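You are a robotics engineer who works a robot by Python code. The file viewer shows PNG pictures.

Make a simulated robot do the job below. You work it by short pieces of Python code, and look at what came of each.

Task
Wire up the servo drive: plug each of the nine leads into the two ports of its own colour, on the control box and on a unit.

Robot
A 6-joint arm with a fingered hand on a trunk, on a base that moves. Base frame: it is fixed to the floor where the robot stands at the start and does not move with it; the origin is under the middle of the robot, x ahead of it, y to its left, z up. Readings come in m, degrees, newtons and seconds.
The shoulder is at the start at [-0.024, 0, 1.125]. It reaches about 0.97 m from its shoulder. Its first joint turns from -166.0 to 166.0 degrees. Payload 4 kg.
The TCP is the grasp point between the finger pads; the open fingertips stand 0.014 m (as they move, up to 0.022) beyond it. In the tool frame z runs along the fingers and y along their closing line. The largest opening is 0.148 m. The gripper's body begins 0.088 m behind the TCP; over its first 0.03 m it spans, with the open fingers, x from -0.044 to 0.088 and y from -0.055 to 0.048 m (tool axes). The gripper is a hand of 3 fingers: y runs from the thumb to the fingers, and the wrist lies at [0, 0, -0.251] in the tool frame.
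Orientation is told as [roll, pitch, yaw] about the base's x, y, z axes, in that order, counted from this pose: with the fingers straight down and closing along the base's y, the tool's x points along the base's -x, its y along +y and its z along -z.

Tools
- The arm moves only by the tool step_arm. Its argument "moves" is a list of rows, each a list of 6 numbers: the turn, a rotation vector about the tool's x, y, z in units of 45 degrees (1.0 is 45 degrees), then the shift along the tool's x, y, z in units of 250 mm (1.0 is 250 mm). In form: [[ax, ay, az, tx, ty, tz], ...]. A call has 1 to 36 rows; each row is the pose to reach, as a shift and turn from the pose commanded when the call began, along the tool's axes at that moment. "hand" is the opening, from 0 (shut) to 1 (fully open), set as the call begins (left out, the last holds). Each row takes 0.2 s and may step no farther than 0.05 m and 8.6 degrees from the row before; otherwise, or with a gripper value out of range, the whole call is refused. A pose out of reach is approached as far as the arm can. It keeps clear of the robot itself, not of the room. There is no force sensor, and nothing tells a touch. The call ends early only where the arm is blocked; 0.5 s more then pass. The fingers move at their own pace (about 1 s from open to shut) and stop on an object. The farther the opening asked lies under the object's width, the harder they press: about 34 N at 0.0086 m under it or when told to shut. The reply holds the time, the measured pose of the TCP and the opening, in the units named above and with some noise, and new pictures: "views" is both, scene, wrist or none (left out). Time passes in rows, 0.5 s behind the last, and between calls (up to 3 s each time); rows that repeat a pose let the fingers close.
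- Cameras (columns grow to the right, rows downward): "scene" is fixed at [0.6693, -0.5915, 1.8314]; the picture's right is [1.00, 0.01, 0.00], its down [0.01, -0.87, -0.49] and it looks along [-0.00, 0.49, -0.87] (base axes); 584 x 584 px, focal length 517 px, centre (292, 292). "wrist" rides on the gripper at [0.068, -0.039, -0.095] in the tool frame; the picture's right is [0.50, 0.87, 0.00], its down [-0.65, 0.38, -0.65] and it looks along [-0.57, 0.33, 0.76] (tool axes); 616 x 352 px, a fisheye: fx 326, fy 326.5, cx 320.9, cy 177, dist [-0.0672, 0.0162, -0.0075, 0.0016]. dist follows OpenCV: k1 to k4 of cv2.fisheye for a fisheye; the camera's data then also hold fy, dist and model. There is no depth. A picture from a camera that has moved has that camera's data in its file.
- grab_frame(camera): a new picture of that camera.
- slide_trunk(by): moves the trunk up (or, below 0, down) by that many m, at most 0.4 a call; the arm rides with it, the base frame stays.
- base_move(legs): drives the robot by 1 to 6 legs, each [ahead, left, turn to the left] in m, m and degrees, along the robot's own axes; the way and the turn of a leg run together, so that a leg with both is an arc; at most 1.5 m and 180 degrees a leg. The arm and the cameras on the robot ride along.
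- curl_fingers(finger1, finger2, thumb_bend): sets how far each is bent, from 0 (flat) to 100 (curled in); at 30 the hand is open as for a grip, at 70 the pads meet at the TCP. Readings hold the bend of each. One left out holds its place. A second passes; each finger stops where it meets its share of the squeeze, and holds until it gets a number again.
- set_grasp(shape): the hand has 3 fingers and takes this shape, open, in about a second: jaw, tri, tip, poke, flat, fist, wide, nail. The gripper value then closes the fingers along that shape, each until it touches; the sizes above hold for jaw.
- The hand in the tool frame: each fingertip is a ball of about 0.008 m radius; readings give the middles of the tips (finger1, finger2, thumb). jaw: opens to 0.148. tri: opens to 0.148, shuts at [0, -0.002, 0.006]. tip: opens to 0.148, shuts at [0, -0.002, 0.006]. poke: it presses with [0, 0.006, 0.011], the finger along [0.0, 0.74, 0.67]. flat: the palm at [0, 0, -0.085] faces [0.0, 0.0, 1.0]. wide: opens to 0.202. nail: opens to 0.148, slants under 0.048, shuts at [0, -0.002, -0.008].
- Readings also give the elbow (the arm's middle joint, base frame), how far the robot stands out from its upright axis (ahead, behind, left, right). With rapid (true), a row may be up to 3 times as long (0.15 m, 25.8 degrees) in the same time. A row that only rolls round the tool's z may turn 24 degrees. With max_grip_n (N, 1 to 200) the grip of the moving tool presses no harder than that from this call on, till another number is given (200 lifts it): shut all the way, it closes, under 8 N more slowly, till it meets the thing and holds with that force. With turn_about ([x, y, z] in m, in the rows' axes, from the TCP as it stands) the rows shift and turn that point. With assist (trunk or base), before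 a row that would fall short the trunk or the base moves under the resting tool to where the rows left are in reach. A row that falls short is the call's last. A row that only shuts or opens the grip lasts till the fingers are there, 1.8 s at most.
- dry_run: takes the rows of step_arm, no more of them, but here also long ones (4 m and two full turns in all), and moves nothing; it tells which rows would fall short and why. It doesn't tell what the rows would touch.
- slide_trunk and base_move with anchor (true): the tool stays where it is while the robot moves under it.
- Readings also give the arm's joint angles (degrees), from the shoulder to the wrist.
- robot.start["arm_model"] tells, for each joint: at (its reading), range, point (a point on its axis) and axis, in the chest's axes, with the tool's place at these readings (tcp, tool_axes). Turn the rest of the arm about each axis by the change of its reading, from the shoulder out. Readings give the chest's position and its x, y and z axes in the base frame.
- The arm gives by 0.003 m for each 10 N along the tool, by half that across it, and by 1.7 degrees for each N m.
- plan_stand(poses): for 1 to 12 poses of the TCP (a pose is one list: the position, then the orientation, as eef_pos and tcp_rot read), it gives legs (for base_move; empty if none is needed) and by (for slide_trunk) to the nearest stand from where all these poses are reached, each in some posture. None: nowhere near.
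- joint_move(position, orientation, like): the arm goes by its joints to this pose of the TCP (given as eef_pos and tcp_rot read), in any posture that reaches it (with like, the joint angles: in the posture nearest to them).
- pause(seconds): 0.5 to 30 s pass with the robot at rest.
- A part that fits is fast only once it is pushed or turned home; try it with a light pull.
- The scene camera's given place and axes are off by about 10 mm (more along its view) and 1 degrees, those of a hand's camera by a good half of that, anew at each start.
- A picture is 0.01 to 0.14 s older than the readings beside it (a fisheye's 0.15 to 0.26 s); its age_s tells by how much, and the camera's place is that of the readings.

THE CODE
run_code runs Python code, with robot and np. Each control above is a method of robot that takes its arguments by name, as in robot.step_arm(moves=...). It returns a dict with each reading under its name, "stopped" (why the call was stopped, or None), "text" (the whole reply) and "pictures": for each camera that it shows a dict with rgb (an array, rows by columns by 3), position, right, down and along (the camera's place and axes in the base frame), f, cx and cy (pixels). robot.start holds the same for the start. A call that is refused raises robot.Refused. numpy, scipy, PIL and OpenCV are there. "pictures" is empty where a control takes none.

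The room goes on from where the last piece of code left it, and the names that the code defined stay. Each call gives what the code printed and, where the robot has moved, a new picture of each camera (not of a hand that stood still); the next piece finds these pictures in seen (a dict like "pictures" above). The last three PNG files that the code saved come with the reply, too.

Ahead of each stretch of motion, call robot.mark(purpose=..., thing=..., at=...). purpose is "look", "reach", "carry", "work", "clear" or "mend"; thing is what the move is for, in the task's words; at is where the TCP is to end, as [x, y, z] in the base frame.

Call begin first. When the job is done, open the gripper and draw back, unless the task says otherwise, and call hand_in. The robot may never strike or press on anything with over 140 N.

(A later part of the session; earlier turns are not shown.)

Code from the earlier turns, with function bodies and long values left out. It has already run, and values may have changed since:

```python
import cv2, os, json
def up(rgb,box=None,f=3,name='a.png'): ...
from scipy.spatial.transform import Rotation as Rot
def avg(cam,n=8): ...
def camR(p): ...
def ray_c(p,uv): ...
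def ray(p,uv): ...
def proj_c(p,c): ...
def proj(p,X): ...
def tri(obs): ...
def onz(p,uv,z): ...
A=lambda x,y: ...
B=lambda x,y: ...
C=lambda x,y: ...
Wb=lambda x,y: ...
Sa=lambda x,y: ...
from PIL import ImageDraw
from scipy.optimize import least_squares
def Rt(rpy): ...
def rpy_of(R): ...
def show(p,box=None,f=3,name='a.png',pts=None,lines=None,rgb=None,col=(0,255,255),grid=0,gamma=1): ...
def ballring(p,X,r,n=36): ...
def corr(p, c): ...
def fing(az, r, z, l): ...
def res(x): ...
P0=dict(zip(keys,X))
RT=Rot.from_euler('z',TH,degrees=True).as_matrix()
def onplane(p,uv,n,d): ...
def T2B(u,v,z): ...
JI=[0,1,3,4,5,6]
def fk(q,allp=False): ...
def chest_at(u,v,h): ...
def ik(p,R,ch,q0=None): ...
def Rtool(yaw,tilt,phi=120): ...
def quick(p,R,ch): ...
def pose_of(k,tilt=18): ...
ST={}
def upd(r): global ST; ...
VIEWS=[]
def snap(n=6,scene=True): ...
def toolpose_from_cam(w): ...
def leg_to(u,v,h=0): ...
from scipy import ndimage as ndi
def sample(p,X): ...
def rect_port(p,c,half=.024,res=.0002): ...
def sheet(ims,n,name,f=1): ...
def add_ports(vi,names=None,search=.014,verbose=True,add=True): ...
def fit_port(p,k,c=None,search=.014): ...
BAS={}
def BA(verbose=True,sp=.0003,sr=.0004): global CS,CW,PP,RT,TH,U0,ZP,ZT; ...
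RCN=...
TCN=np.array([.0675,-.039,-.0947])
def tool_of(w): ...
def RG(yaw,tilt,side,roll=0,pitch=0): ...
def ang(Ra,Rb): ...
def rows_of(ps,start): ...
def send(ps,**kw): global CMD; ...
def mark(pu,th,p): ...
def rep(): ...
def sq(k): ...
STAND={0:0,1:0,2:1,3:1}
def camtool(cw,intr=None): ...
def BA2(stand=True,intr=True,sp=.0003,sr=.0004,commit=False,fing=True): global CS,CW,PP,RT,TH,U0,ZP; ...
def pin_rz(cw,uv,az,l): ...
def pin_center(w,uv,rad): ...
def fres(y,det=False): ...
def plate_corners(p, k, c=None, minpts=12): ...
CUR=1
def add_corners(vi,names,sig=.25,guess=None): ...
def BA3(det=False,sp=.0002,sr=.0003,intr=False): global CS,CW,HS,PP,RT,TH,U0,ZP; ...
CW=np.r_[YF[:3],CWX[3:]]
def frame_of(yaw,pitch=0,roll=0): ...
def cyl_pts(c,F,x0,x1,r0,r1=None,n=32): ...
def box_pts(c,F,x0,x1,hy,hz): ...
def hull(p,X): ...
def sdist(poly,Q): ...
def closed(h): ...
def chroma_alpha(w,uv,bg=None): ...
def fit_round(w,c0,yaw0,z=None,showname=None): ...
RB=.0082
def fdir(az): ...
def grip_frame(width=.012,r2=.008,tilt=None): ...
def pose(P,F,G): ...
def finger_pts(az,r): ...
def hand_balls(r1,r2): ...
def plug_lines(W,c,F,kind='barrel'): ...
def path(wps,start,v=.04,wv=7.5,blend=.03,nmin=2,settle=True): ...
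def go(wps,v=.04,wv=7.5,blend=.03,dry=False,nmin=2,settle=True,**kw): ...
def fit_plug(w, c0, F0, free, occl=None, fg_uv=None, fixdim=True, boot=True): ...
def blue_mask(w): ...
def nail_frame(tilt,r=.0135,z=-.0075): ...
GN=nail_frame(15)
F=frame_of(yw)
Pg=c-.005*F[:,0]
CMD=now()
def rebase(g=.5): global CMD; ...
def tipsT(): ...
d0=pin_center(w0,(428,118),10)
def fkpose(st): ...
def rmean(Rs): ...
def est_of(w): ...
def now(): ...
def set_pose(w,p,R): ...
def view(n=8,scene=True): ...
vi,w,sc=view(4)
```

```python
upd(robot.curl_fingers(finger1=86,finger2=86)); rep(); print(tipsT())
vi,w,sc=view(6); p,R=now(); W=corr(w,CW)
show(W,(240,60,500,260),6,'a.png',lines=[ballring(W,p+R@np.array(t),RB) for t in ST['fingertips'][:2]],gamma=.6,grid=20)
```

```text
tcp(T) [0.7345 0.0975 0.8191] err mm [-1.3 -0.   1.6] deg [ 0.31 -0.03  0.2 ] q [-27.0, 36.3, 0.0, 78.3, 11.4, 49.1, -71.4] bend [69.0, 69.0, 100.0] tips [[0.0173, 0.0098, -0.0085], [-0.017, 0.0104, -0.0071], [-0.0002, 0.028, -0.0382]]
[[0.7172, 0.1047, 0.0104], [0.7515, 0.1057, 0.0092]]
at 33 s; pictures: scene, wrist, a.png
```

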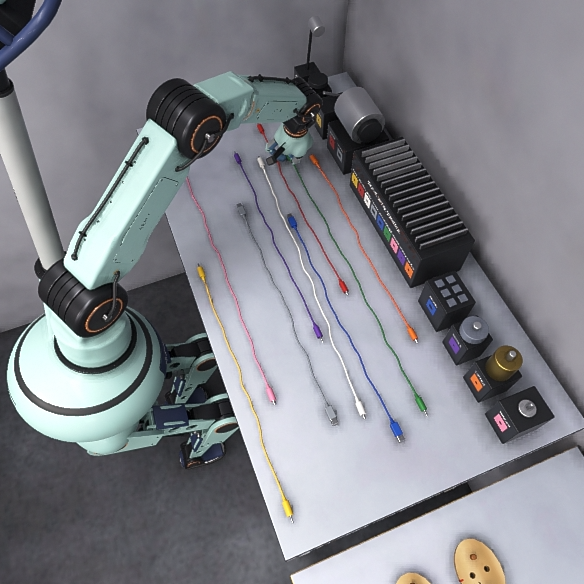

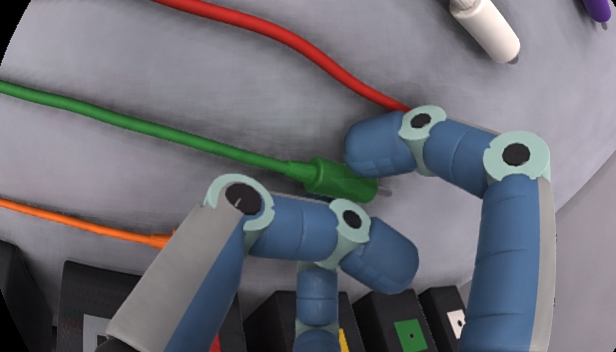

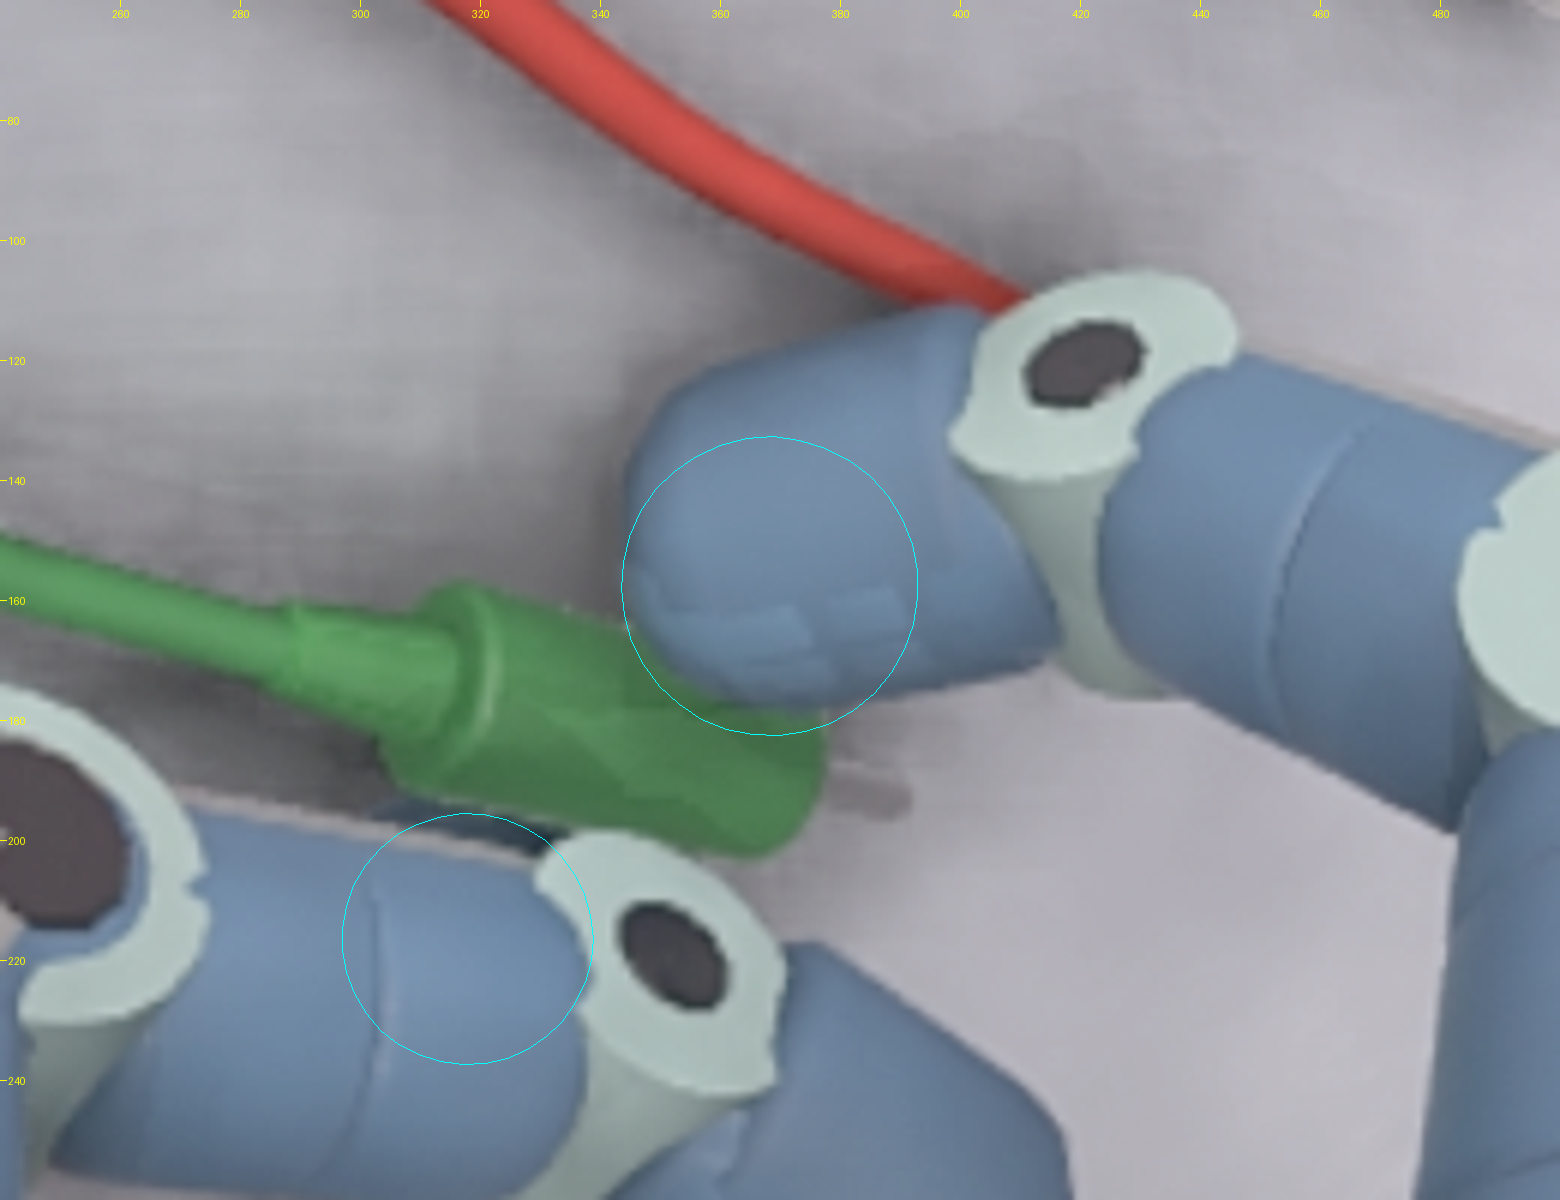

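```python
mark('reach','green lead, left plug',CMD[0])
go([pose(Pg+[0,0,-.004],F,GN)],v=.002,nmin=4,max_grip_n=12); rep(); print(tipsT())
vi,w,sc=view(6); p,R=now(); W=corr(w,CW)
show(W,(240,60,500,260),6,'a.png',lines=[ballring(W,p+R@np.array(t),RB) for t in ST['fingertips'][:2]],gamma=.6,grid=20)
```

```text
tcp(T) [0.7345 0.0974 0.8194] err mm [-1.3 -0.1  0.8] deg [ 0.25 -0.03  0.1 ] q [-27.0, 36.2, 0.0, 78.3, 11.3, 49.2, -71.4] bend [69.0, 69.0, 100.0] tips [[0.0173, 0.0098, -0.0085], [-0.017, 0.0104, -0.0071], [-0.0001, 0.0269, -0.0423]]
[[0.7172, 0.1047, 0.0106], [0.7515, 0.1056, 0.0094]]
at 34 s; pictures: scene, wrist, a.png
```

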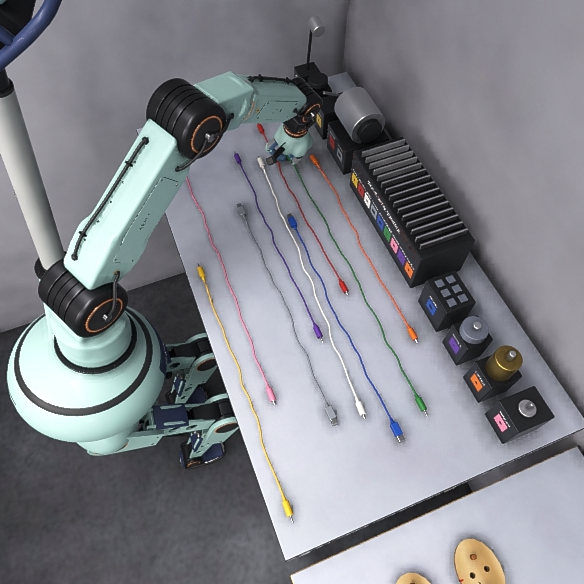

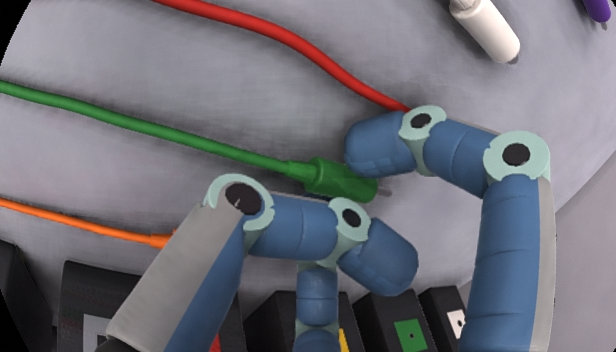

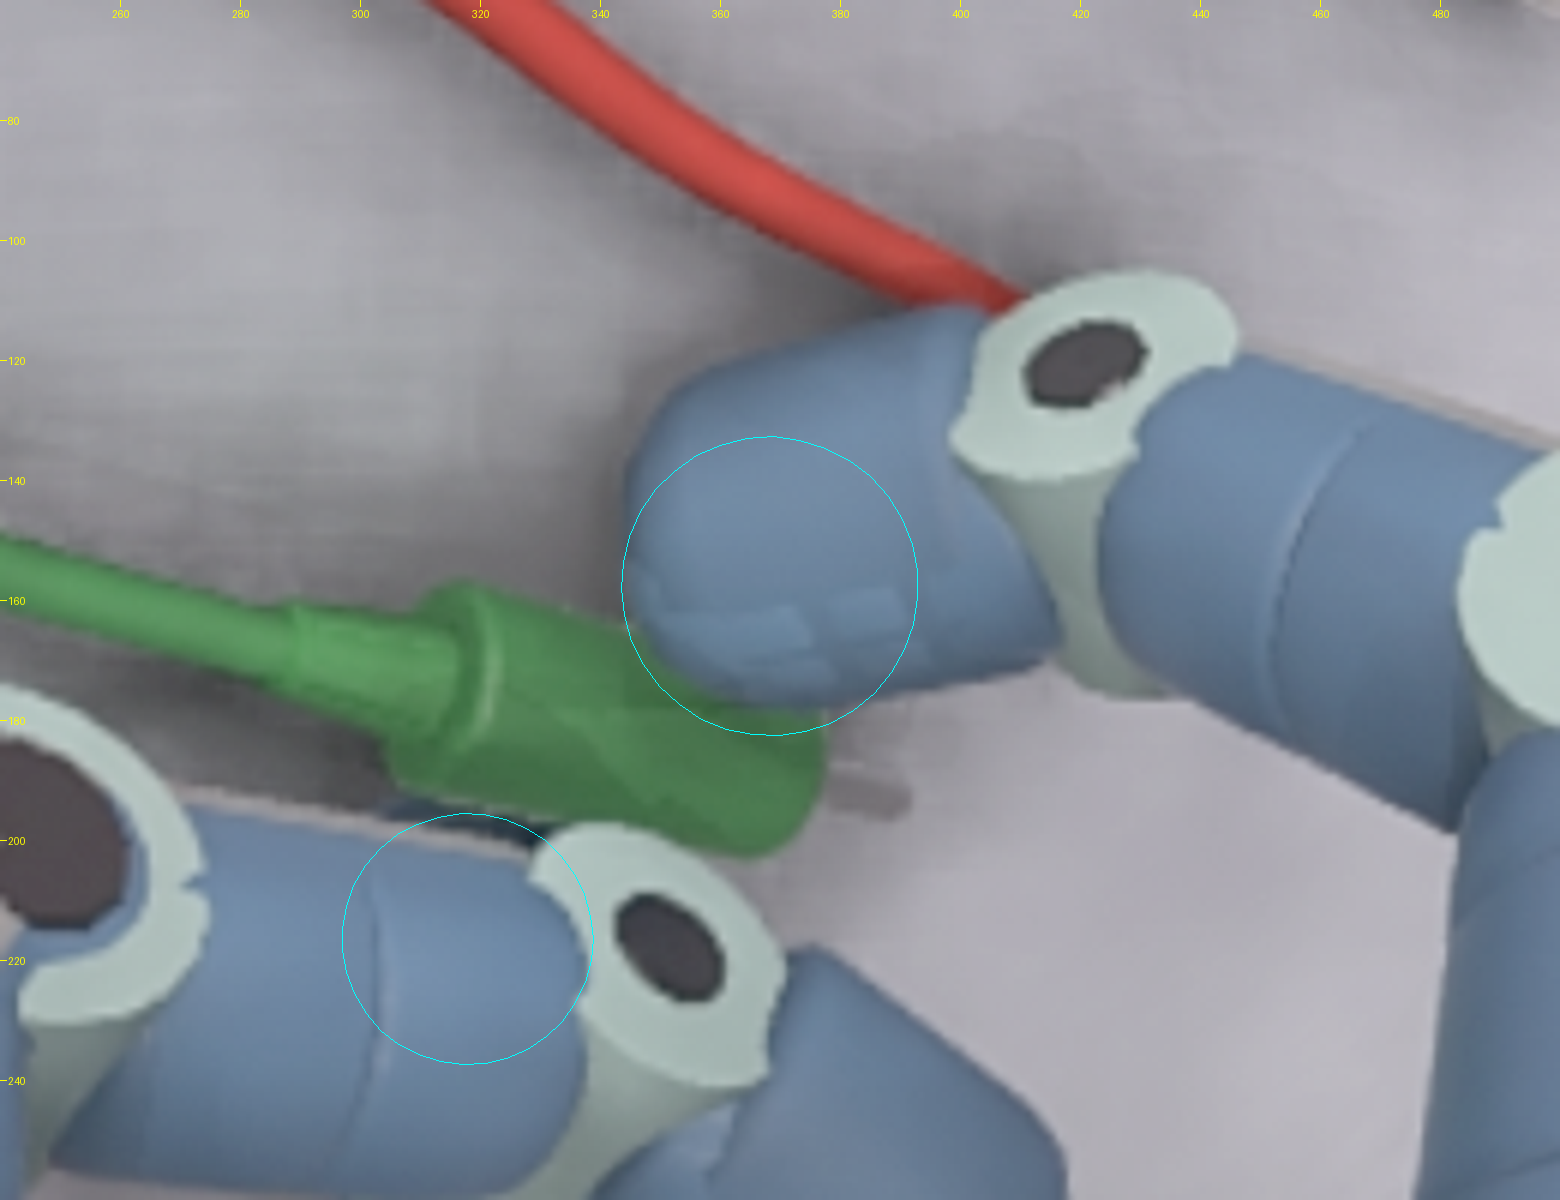

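```python
upd(robot.curl_fingers(finger1=90,finger2=90)); rep(); print(tipsT())
vi,w,sc=view(6); p,R=now(); W=corr(w,CW)
show(W,(240,60,500,260),6,'a.png',lines=[ballring(W,p+R@np.array(t),RB) for t in ST['fingertips'][:2]],gamma=.6,grid=20)
```

```text
tcp(T) [0.7344 0.0972 0.8201] err mm [-1.3 -0.3  1.6] deg [ 0.27 -0.07  0.16] q [-27.0, 36.1, 0.0, 78.3, 11.3, 49.2, -71.4] bend [71.0, 70.0, 100.0] tips [[0.0148, 0.0093, -0.007], [-0.015, 0.0088, -0.0072], [-0.0002, 0.027, -0.0406]]
[[0.7196, 0.1044, 0.0098], [0.7494, 0.1038, 0.0099]]
at 35 s; pictures: scene, wrist, a.png
```

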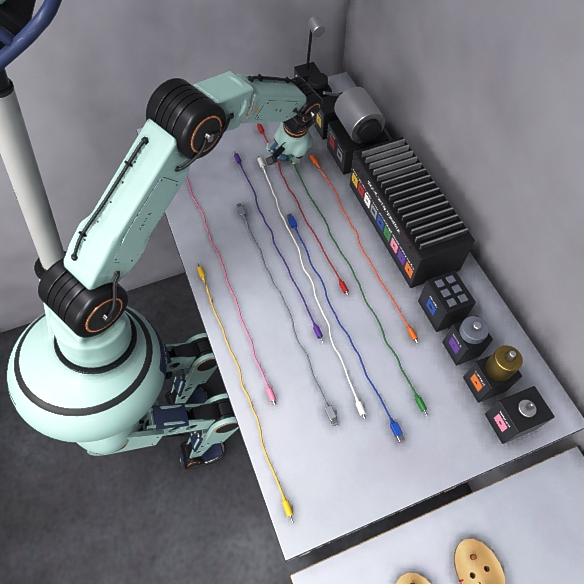

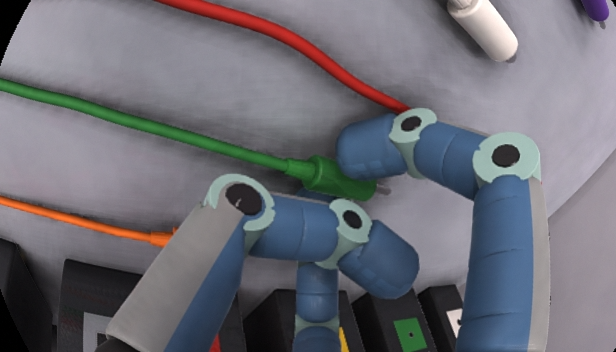

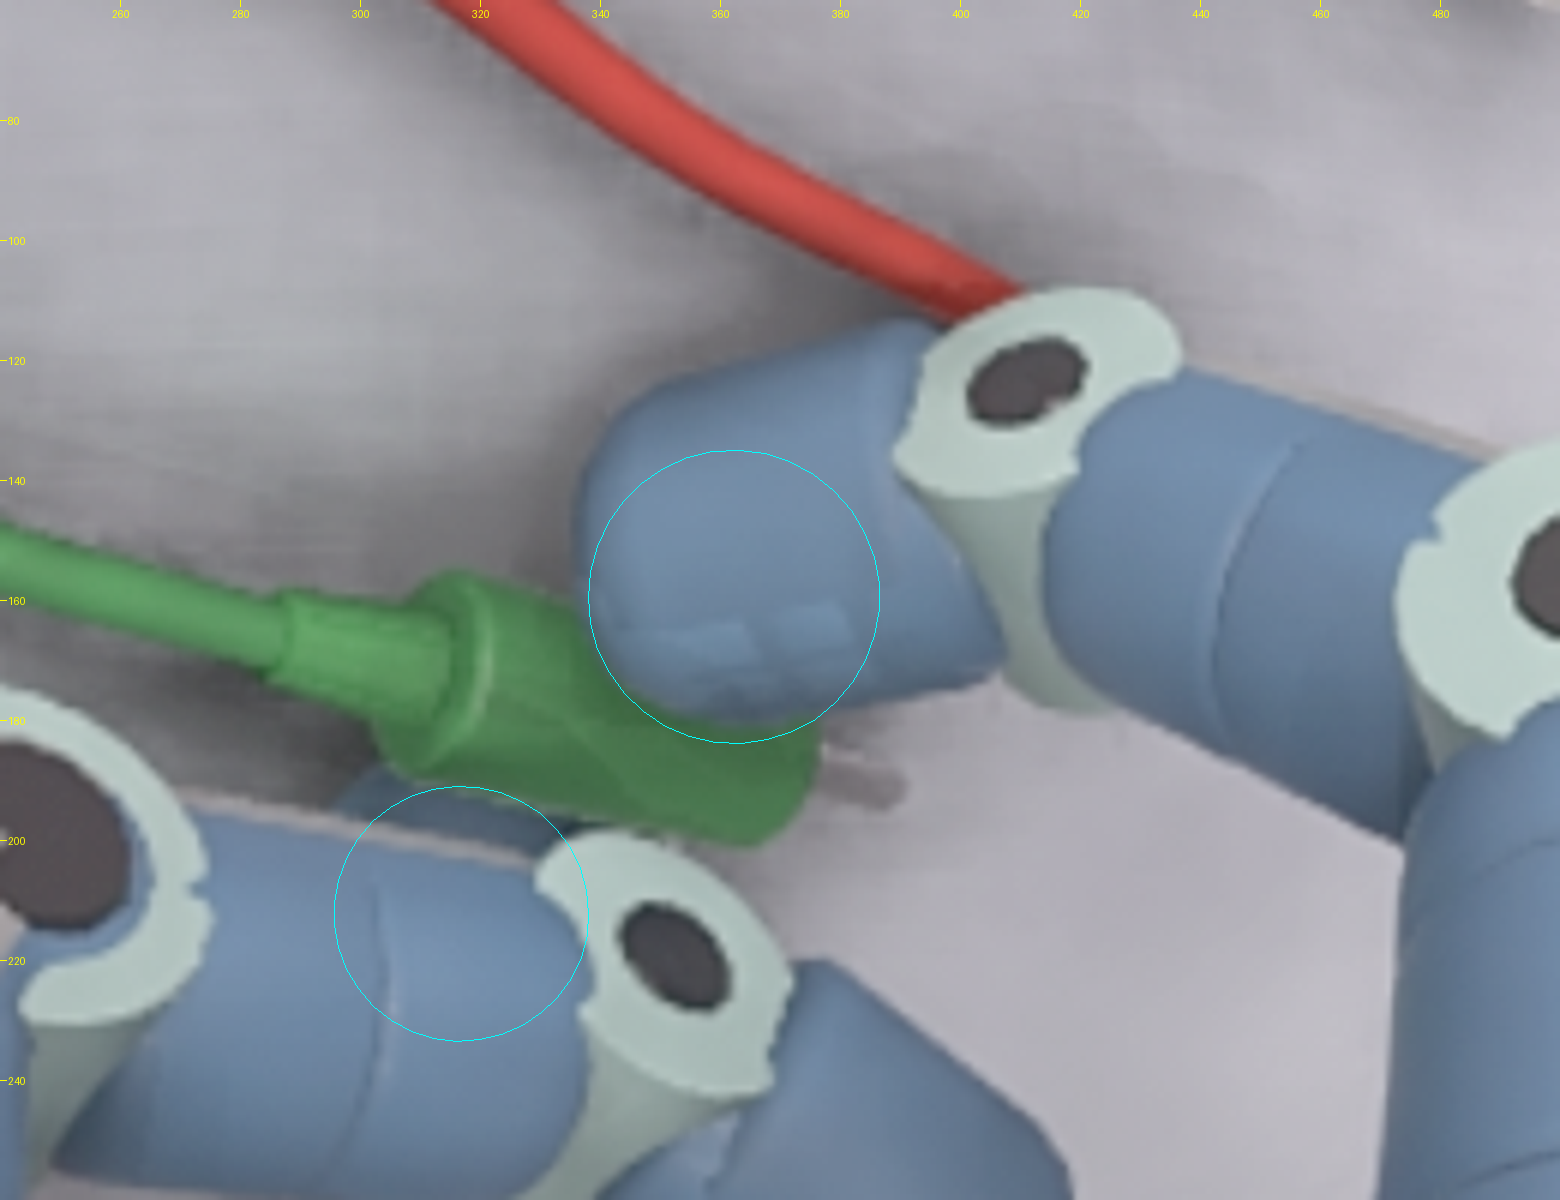

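```python
go([pose(Pg+[0,0,-.0028],F,GN)],v=.002,nmin=1,max_grip_n=14)
upd(robot.curl_fingers(finger1=95,finger2=95)); rep(); print(tipsT())
vi,w,sc=view(6); p,R=now(); W=corr(w,CW)
show(W,(240,60,500,260),6,'a.png',lines=[ballring(W,p+R@np.array(t),RB) for t in ST['fingertips'][:2]],gamma=.6,grid=20)
```

```text
tcp(T) [0.735  0.0987 0.8224] err mm [-0.8  1.2  2.7] deg [ 0.34 -0.15  0.19] q [-27.1, 36.1, 0.0, 78.1, 11.3, 49.4, -71.3] bend [71.0, 71.0, 100.0] tips [[0.012, 0.0069, -0.0046], [-0.0129, 0.0074, -0.005], [-0.0003, 0.0277, -0.0404]]
[[0.723, 0.1042, 0.0091], [0.7479, 0.1046, 0.0097]]
at 37 s; pictures: scene, wrist, a.png
```

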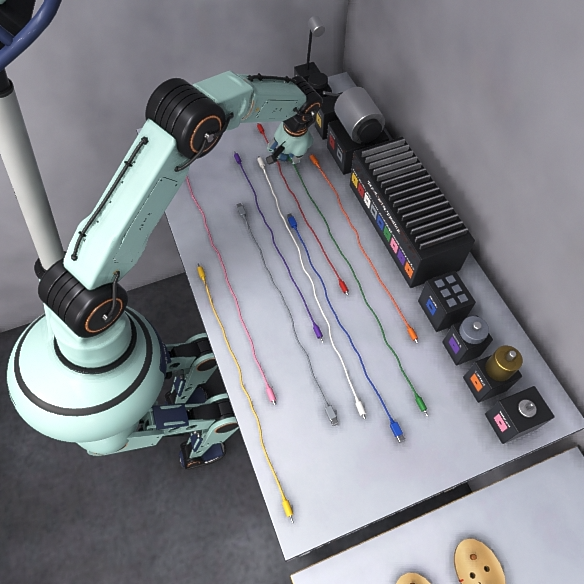

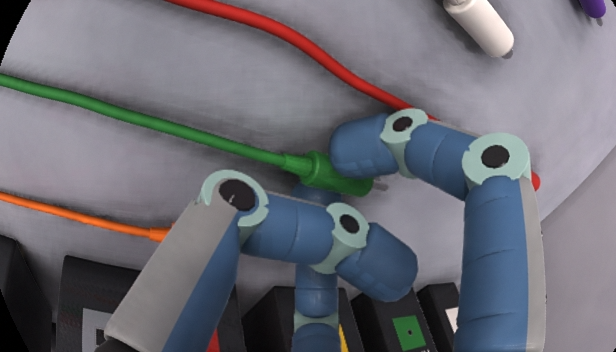

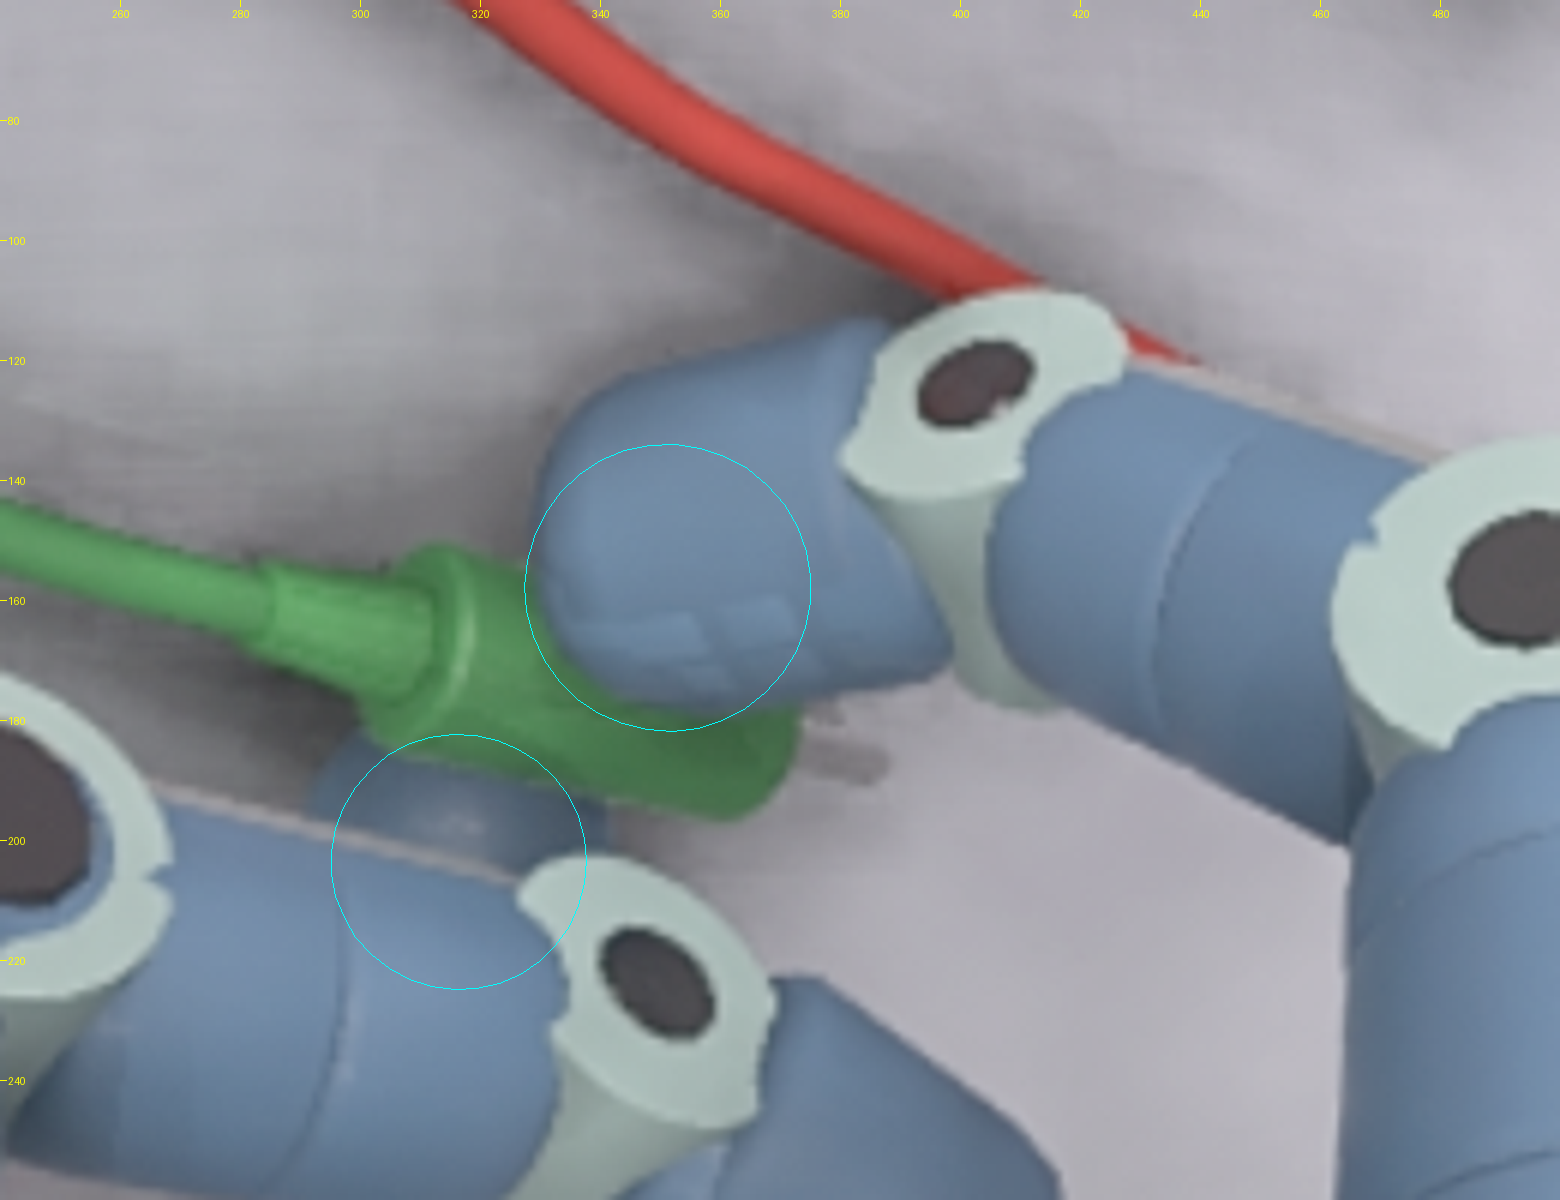

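```python
WG=w
tg=pose(Pg+[0,0,.016],F,GN); mark('carry','green lead, left plug',tg[0])
go([tg],v=.007); rep(); print(tipsT())
vi,w,sc=view(6); p,R=now(); W=corr(w,CW)
show(W,(240,60,500,260),6,'a.png',gamma=.6,grid=20)
```

```text
tcp(T) [0.7362 0.0984 0.8383] err mm [ 0.4  0.9 -0.2] deg [0.26 0.04 0.17] q [-27.1, 35.0, 0.0, 77.2, 10.9, 51.5, -70.6] bend [70.0, 70.0, 100.0] tips [[0.0119, 0.0051, -0.0018], [-0.012, 0.0055, -0.0017], [-0.0002, 0.0268, -0.0429]]
[[0.7243, 0.1029, 0.0219], [0.7482, 0.1033, 0.0219]]
at 38 s; pictures: scene, wrist, a.png
```

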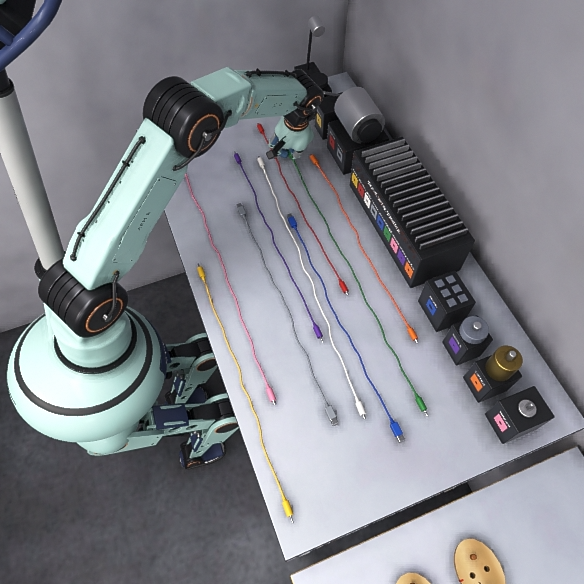

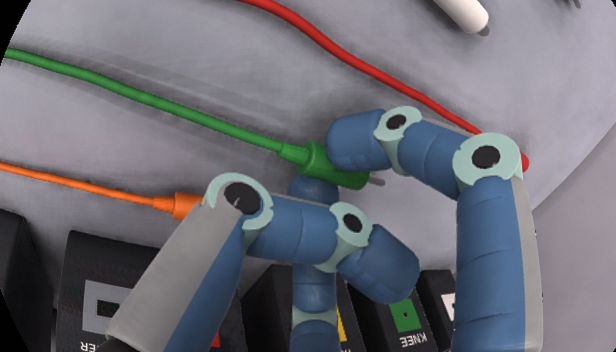

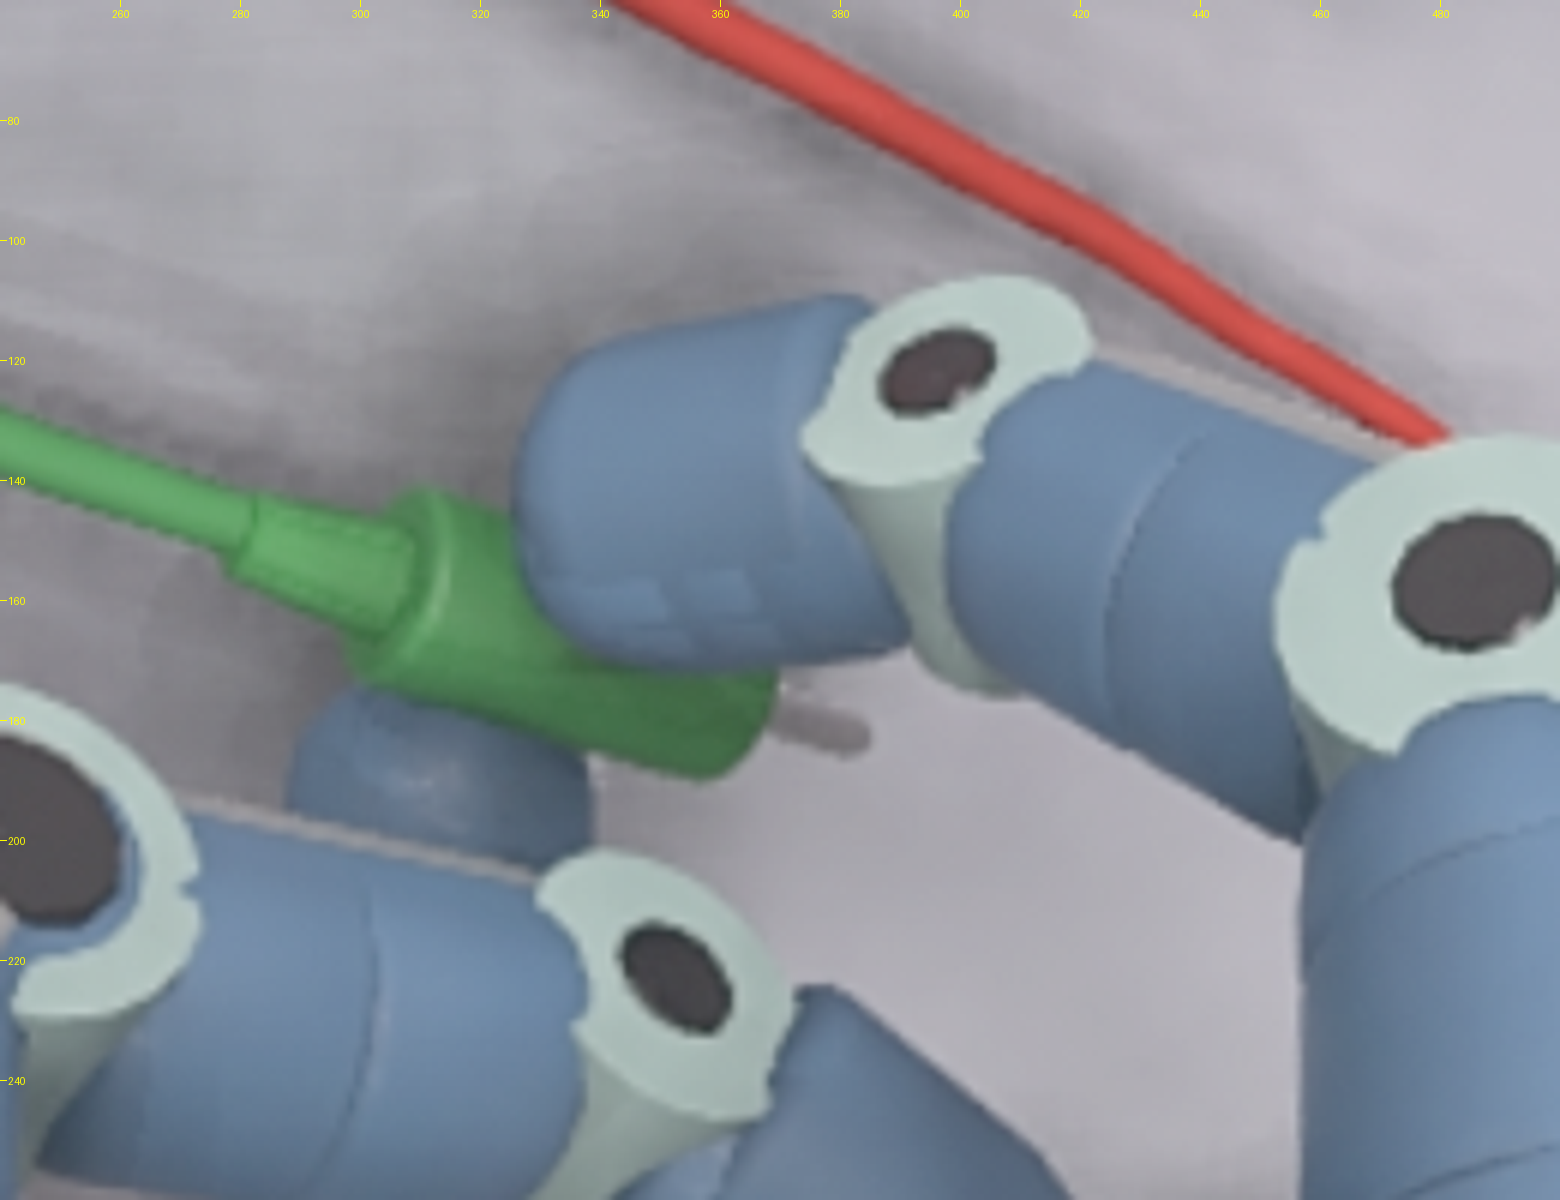

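```python
def lathe(c,F,prof,n=40):
    t=np.linspace(0,2*np.pi,n,endpoint=False)
    return c+np.concatenate([np.c_[np.full(n,a),b*np.cos(t),b*np.sin(t)] for a,b in prof])@F.T
DIM=dict(L=.013,r=.006,e=.001,bl=.0102,b0=.0039,b1=.0027)
def round_parts(c,F,D=None,kind=None):
    D=D or DIM; L,r_,e=D['L'],D['r'],D['e']
    P=[lathe(c,F,[(-L,r_-e),(-L+.3*e,r_-.3*e),(-L+e,r_),(L-e,r_),(L-.3*e,r_-.3*e),(L,r_-e)]),lathe(c,F,[(-L-D['bl'],D['b1']),(-L,D['b0'])])]
    if kind:
        pr,pl_,pe=PIN[kind]; P.append(lathe(c,F,[(L,pr),(L+pl_-pe,pr),(L+pl_-.3*pe,pr-.3*pe),(L+pl_,pr-pe)]))
    return P
PIN={'jack':(.00175,.014,.0015),'barrel':(.00275,.009,.001)}
def plug_lines(W,c,F,kind='barrel'): return [closed(hull(W,X)) for X in round_parts(c,F,None,kind)]
def hand_mask(w,dil=2):
    im=w['f32']; R_,G_,B_=im[...,0],im[...,1],im[...,2]
    blue=(B_>R_*1.28)&(B_>G_*1.12)&(G_>R_*1.08); mint=(G_>R_*1.05)&(G_>B_*1.0)&(G_<R_*1.25)&(G_>130)&(G_<B_*1.12)
    return ndi.binary_dilation(ndi.binary_opening(blue|mint,iterations=2),iterations=dil)
YY,XX=np.mgrid[:352,:616]; QQ=np.c_[XX.ravel()+.5,YY.ravel()+.5]
def edge_points(w,parts,W,fg,skip=None,step=1.5,rng=4.):
    # sub-pixel edge points along the union outline, by colour unmixing between just inside and just outside
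    im=w['f32'].astype(np.float32); H=[hull(W,X) for X in parts]; out=[]
    for j,h in enumerate(H):
        hc=closed(h); s_=np.r_[0,np.cumsum(np.linalg.norm(np.diff(hc,axis=0),axis=1))]; t=np.arange(0,s_[-1],step)
        f=lambda t:np.c_[np.interp(t%s_[-1],s_,hc[:,0]),np.interp(t%s_[-1],s_,hc[:,1])]
        q=f(t); tg=f(t+1)-f(t-1); n=np.c_[tg[:,1],-tg[:,0]]; n/=np.linalg.norm(n,axis=1)[:,None]
        keep=np.ones(len(q),bool)
        for i,h2 in enumerate(H):
            if i!=j: keep&=sdist(h2,q)>2.5
        for a,b in zip(q[keep],n[keep]):
            if not(6<a[0]<610 and 6<a[1]<346): continue
            r_=rng if j<2 else min(rng,3.); d=np.arange(-r_-1,r_+1.01,.25); pts=a+d[:,None]*b
            pr=cv2.remap(im,(pts[:,0:1]-.5).astype(np.float32),(pts[:,1:2]-.5).astype(np.float32),cv2.INTER_CUBIC)[:,0]
            g=np.linalg.norm(np.gradient(ndi.gaussian_filter1d(pr,1.5,axis=0),axis=0),axis=1)*np.exp(-(d/(1.6*r_))**2); i=4+g[4:-4].argmax()
            lo,hi=max(i-8,0),min(i+8,len(d)-1); inn,o=pr[lo],pr[hi]
            if np.linalg.norm(inn-o)<14: continue
            if j<2 and not fg(inn): continue
            if j<2 and fg(o) and np.linalg.norm(inn-o)<45: continue
            e=a+b*(d[lo]+.25*(np.clip((pr[lo:hi+1]-o)@(inn-o)/((inn-o)@(inn-o)),0,1).sum()-.5))
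            if skip is not None and skip(e,o): continue
            out.append((j,e[0],e[1]))
    return np.array(out)
def is_col(ref):
    d=np.array(ref,float); d=d-d.mean(); d/=np.linalg.norm(d)
    def f(c):
        v=c-c.mean(); n=np.linalg.norm(v); return n>.15*c.mean() and v@d/n>.9
    return f
COL={'green':(50,120,55),'or':(230,110,40),'red':(190,45,45),'pur':(110,55,165),'pink':(250,140,175),'yel':(240,190,40),'bl':(45,80,190)}
isblue=lambda o:(o[2]>o[0]*1.25 and o[2]>o[1]*1.1 and o[1]>o[0]*1.05)
ismint=lambda o:(o[1]>o[0]*1.05 and o[1]>o[2] and o[1]<o[0]*1.3 and o[1]>120)
def f1_skip(w):
    # edges against finger1 (in front of the plug) or the thumb are no outline of the plug
    p=camtool(CW); t=np.array(w['st']['fingertips'][0]); uv=proj(p,t)[0]; t2=proj(p,np.array(w['st']['fingertips'][1]))[0]
    return lambda e,o:ismint(o) or (isblue(o) and np.linalg.norm(e-t2)>np.linalg.norm(e-uv)*.85)
def fit_edges(w,c0,F0,col,kind,prior,D=None,partsf=None,rngs=(7,4,2.5,2.5),roll=False,skip=None):
    W=corr(w,CW); partsf=partsf or (lambda c,F:round_parts(c,F,D,kind)); fg=col if callable(col) else is_col(COL[col]); sk=skip or f1_skip(w)
    def cf(x): return c0+x[:3],Rot.from_euler('z',x[3]*20).as_matrix()@F0@Rot.from_euler('yx',[-x[4]*20,x[5]*20]).as_matrix()
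    x=np.zeros(6)
    for rng in rngs:
        E=edge_points(w,partsf(*cf(x)),W,fg,sk,rng=rng)
        def f(x):
            H=[hull(W,X) for X in partsf(*cf(x))]
            return np.r_[np.concatenate([sdist(h,E[E[:,0]==j,1:]) for j,h in enumerate(H)])/.5,prior(*cf(x)),[] if roll else [x[5]/1e-5]]
        o=least_squares(f,x,x_scale=.001,loss='cauchy' if rng<7 else 'soft_l1',f_scale=1.5,diff_step=None); x=o.x
    c,F=cf(x); return dict(c=c,F=F,E=E,rms=np.sqrt(np.mean(np.minimum(o.fun[:len(E)]**2,9)))*.5,n=len(E),cov=np.linalg.inv(o.jac.T@o.jac),W=W)
def ypr(F): a=Rot.from_matrix(RT.T@F).as_euler('ZYX',degrees=True); return np.array([a[0],-a[1],a[2]])
ims=[]
for i in(6,11,13,15):
    w_=VIEWS[i][0]; r_=fit_edges(w_,P0['grL'].copy(),frame_of(90),'green','jack',lambda c,F:[(c[2]-BAS['ZA'])/.004,F[2,0]/.002])
    print(i,(r_['c']@RT).round(4),ypr(r_['F']).round(1),round(r_['rms'],2),r_['n'],np.sqrt(np.diag(r_['cov']))[:3].round(4))
    uv=proj(r_['W'],r_['c'])[0]; ims.append(np.array(show(w_,(int(uv[0])-70,int(uv[1])-42,int(uv[0])+70,int(uv[1])+42),5.5,None,lines=plug_lines(r_['W'],r_['c'],r_['F'],'jack'),gamma=.7)))
sheet(ims,2,'a.png')
```

```text
6 [0.7358 0.1021 0.8278] [89.5 -0.1  0. ] 0.57 79 [0.0003 0.0005 0.0004]
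11 [0.7341 0.0989 0.8321] [89.6 -0.  -0. ] 0.53 73 [0.0002 0.0009 0.0008]
13 [0.7313 0.1042 0.8291] [85.8 -4.6 -0. ] 0.61 124 [0.0001 0.0003 0.0003]
15 [0.7317 0.105  0.8281] [85.9 -3.7 -0. ] 0.76 132 [0.0002 0.0004 0.0003]
at 38 s; pictures: a.png
```

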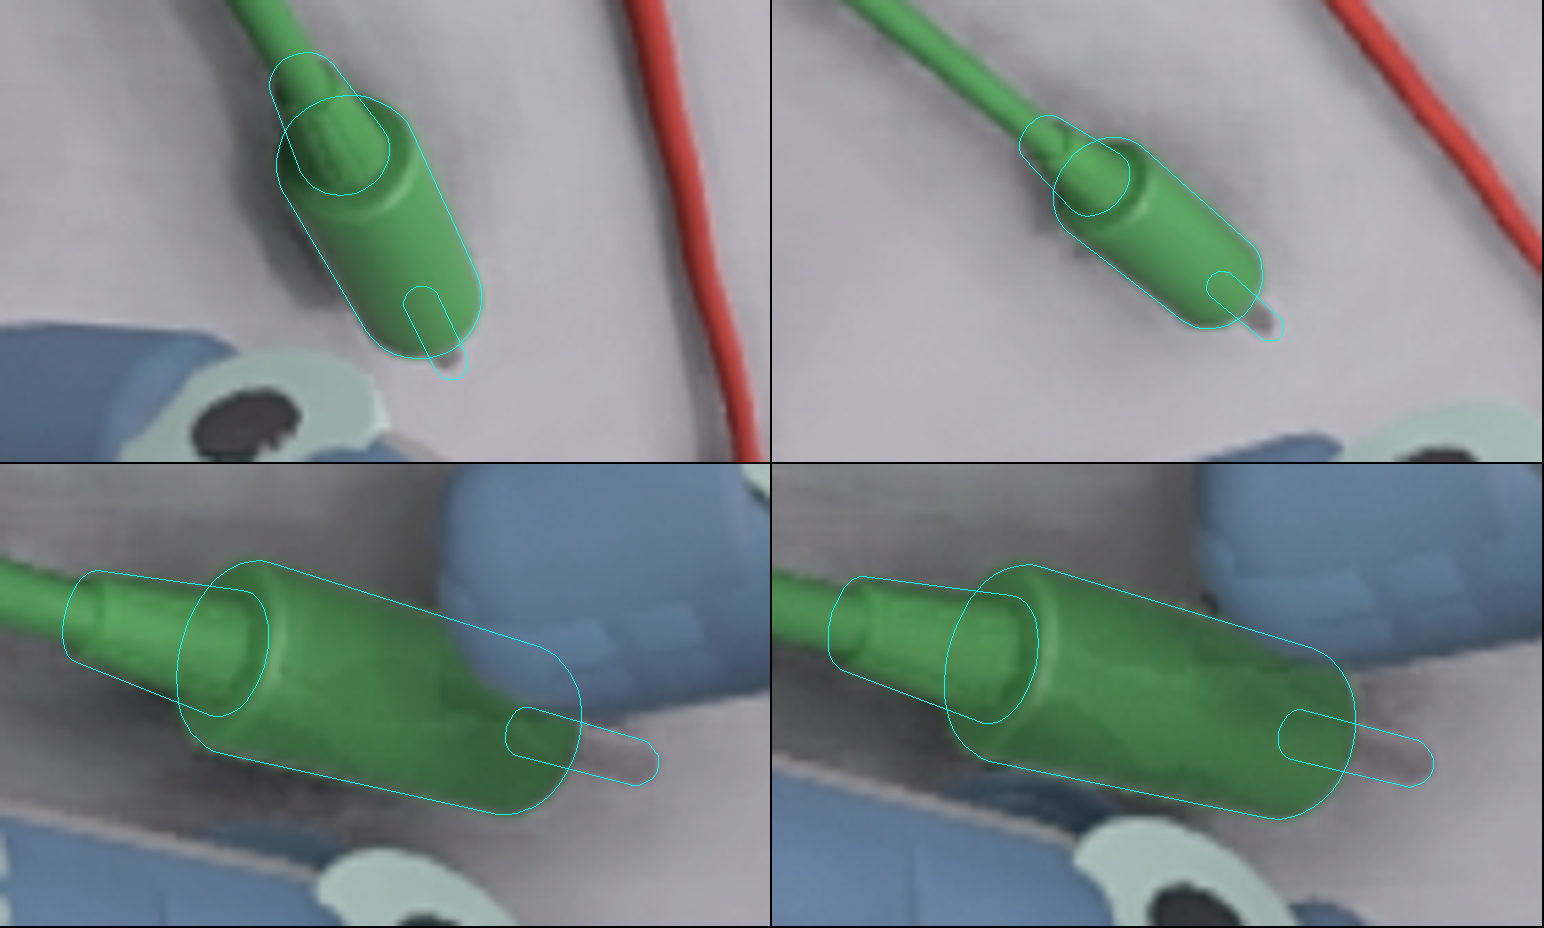

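```python
rob=lambda r,s=1.5:np.sign(r)*s*np.sqrt(np.log1p((r/s)**2))
def fit_edges(w,c0,F0,col,kind,prior,D=None,partsf=None,rngs=(7,4,2.5,2.5),roll=False,skip=None):
    W=corr(w,CW); partsf=partsf or (lambda c,F:round_parts(c,F,D,kind)); fg=col if callable(col) else is_col(COL[col]); sk=skip or f1_skip(w)
    def cf(x): return c0+x[:3],Rot.from_euler('z',x[3]*20).as_matrix()@F0@Rot.from_euler('yx',[-x[4]*20,x[5]*20]).as_matrix()
    x=np.zeros(6)
    for rng in rngs:
        E=edge_points(w,partsf(*cf(x)),W,fg,sk,rng=rng)
        def f(x):
            H=[hull(W,X) for X in partsf(*cf(x))]
            return np.r_[rob(np.concatenate([sdist(h,E[E[:,0]==j,1:]) for j,h in enumerate(H)])/.5,1.2 if rng<7 else 5)*.6,prior(*cf(x)),[] if roll else [x[5]/1e-5]]
        o=least_squares(f,x,x_scale=.001); x=o.x
    c,F=cf(x); return dict(c=c,F=F,E=E,rms=np.sqrt(np.mean(o.fun[:len(E)]**2))*.5/.6,n=len(E),cov=np.linalg.inv(o.jac.T@o.jac),W=W)
def calib_dims(cases,kind,fitbody=True):
    rs=[fit_edges(VIEWS[i][0],c0.copy(),frame_of(y0),col,kind,lambda c,F:[(c[2]-BAS['ZA'])/.0001,F[2,0]/.001]) for i,c0,y0,col in cases]
    kk=list(DIM); x0=np.r_[[DIM[k] for k in kk],PIN[kind],np.concatenate([np.r_[r_['c'][:2],ypr(r_['F'])[0]/1000] for r_ in rs])]
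    def f(x):
        D=dict(zip(kk,x[:6])); PIN['tmp']=tuple(x[6:9]); out=[]
        for n,r_ in enumerate(rs):
            y=x[9+3*n:12+3*n]; H=[hull(r_['W'],X) for X in round_parts(np.r_[y[:2],BAS['ZA']],frame_of(y[2]*1000),D,'tmp')]; E=r_['E']
            out.append(rob(np.concatenate([sdist(h,E[E[:,0]==j,1:]) for j,h in enumerate(H)])/.5,1.2))
        return np.r_[np.concatenate(out),(x[:6]-x0[:6])/(.0005 if fitbody else 1e-6),(x[6:9]-x0[6:9])/[.0003,.002,.0003]]
    o=least_squares(f,x0,x_scale=.001); DIM.update(dict(zip(kk,o.x[:6]))); PIN[kind]=tuple(o.x[6:9]); print({k:round(v*1000,2) for k,v in DIM.items()},np.round(PIN[kind],5),o.x[11::3]*1000,np.sqrt(np.mean(o.fun**2))*.5)
for it in range(2): calib_dims([(i,P0['grL'],90,'green') for i in(5,6,7,8,9,11,13,15)],'jack')
ims=[]
def crop_fit(w_,r_,kind,f=5.5,lines=None,gamma=.7):
    uv=proj(r_['W'],r_['c'])[0]; b=(int(uv[0])-70,int(uv[1])-42,int(uv[0])+70,int(uv[1])+42)
    im=show(w_,b,f,None,lines=lines or plug_lines(r_['W'],r_['c'],r_['F'],kind),gamma=gamma); d=ImageDraw.Draw(im)
    for e in r_['E']: x_,y_=(e[1]-b[0])*f,(e[2]-b[1])*f; d.ellipse([x_-1,y_-1,x_+1,y_+1],fill=(255,255,0))
    return np.array(im)
for i in(6,11,13,15):
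    w_=VIEWS[i][0]; r_=fit_edges(w_,P0['grL'].copy(),frame_of(90),'green','jack',lambda c,F:[(c[2]-BAS['ZA'])/.004,F[2,0]/.01])
    print(i,(r_['c']@RT).round(4),ypr(r_['F']).round(1),round(r_['rms'],2),r_['n'],np.sqrt(np.diag(r_['cov']))[:3].round(4))
    if i in(11,15): ims.append(crop_fit(w_,r_,'jack'))
def inhand(w,col,kind,c0=None,F0=None,sl=.0004,sy=1.5,partsf=None,roll=False,rngs=(7,4,2.5,2.5)):
    p,R=tool_of(w); t=np.array(w['st']['fingertips'][:2]); mid=t.mean(0); l=(t[0]-t[1])*[1,1,0]; l/=np.linalg.norm(l)
    if c0 is None: F0=GN[1]; c0=mid+F0@[.003,0,-.004]
    r_=fit_edges(w,p+R@c0,R@F0,col,kind,lambda c,F:[((R.T@(c-p)-(R.T@(c-p)-mid)@(R.T@F[:,0])*(R.T@F[:,0]))[0]-mid[0]*.5)/sl,(R.T@F[:,0])[0]/np.radians(sy)]+([(R.T@F[:,1])[2]/.05] if roll else []),partsf=partsf,roll=roll,rngs=rngs)
    r_['ct']=R.T@(r_['c']-p); r_['Ft']=R.T@r_['F']; d=r_['Ft'][:,0]
    print('in hand: c',(r_['ct']*1000).round(1),'rel. tips (fwd,left,up)',((r_['ct']-mid)@r_['Ft']*1000).round(1),'yaw %.1f tilt %.1f'%(np.degrees(np.arcsin(d[0])),np.degrees(np.arctan2(d[2],d[1]))),'rms %.2f n %d'%(r_['rms'],r_['n']),'sd',(np.sqrt(np.diag(r_['cov']))[:3]*1000).round(2),'world',(r_['c']@RT).round(4),ypr(r_['F']).round(1))
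    return r_
for w_ in(WG,VIEWS[-1][0]):
    H=inhand(w_,'green','jack'); ims.append(crop_fit(w_,H,'jack'))
sheet(ims,2,'a.png')
```

```text
{'L': np.float64(13.11), 'r': np.float64(6.25), 'e': np.float64(0.91), 'bl': np.float64(10.79), 'b0': np.float64(3.62), 'b1': np.float64(2.55)} [0.00151 0.01317 0.00156] [89.01139255 89.37701758 89.55476981 89.25556768 89.34315053 89.38035152
 88.96344901 88.90286513] 0.3433795813440467
{'L': np.float64(12.98), 'r': np.float64(6.27), 'e': np.float64(0.76), 'bl': np.float64(10.4), 'b0': np.float64(3.58), 'b1': np.float64(2.65)} [0.00146 0.01337 0.0015 ] [89.12902527 89.4154608  89.5739537  89.24517543 89.38695342 89.2737836
 88.98350616 88.76836466] 0.34290802687924254
6 [0.7355 0.1056 0.8255] [89.4 -0.   0. ] 0.28 77 [0.0005 0.0009 0.0006]
11 [0.7352 0.1037 0.8281] [89.3  0.  -0. ] 0.22 72 [0.0003 0.0014 0.0012]
13 [0.7341 0.1071 0.8256] [88.9 -0.1  0. ] 0.37 127 [0.0002 0.0004 0.0004]
15 [0.7342 0.1073 0.8253] [88.8 -0.   0. ] 0.45 134 [0.0002 0.0004 0.0004]
in hand: c [-0.1  8.9 -0. ] rel. tips (fwd,left,up) [ 2.9  0.3 -4.2] yaw 0.1 tilt 13.8 rms 0.43 n 120 sd [0.17 0.37 0.33] world [0.7352 0.1074 0.8248] [90.2  1.5 -0.1]
in hand: c [0.1 7.6 3.5] rel. tips (fwd,left,up) [ 3.3  0.3 -4.7] yaw -1.2 tilt 11.7 rms 0.33 n 117 sd [0.17 0.36 0.35] world [0.736  0.1067 0.837 ] [88.9  3.6  0. ]
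at 38 s; pictures: a.png
```

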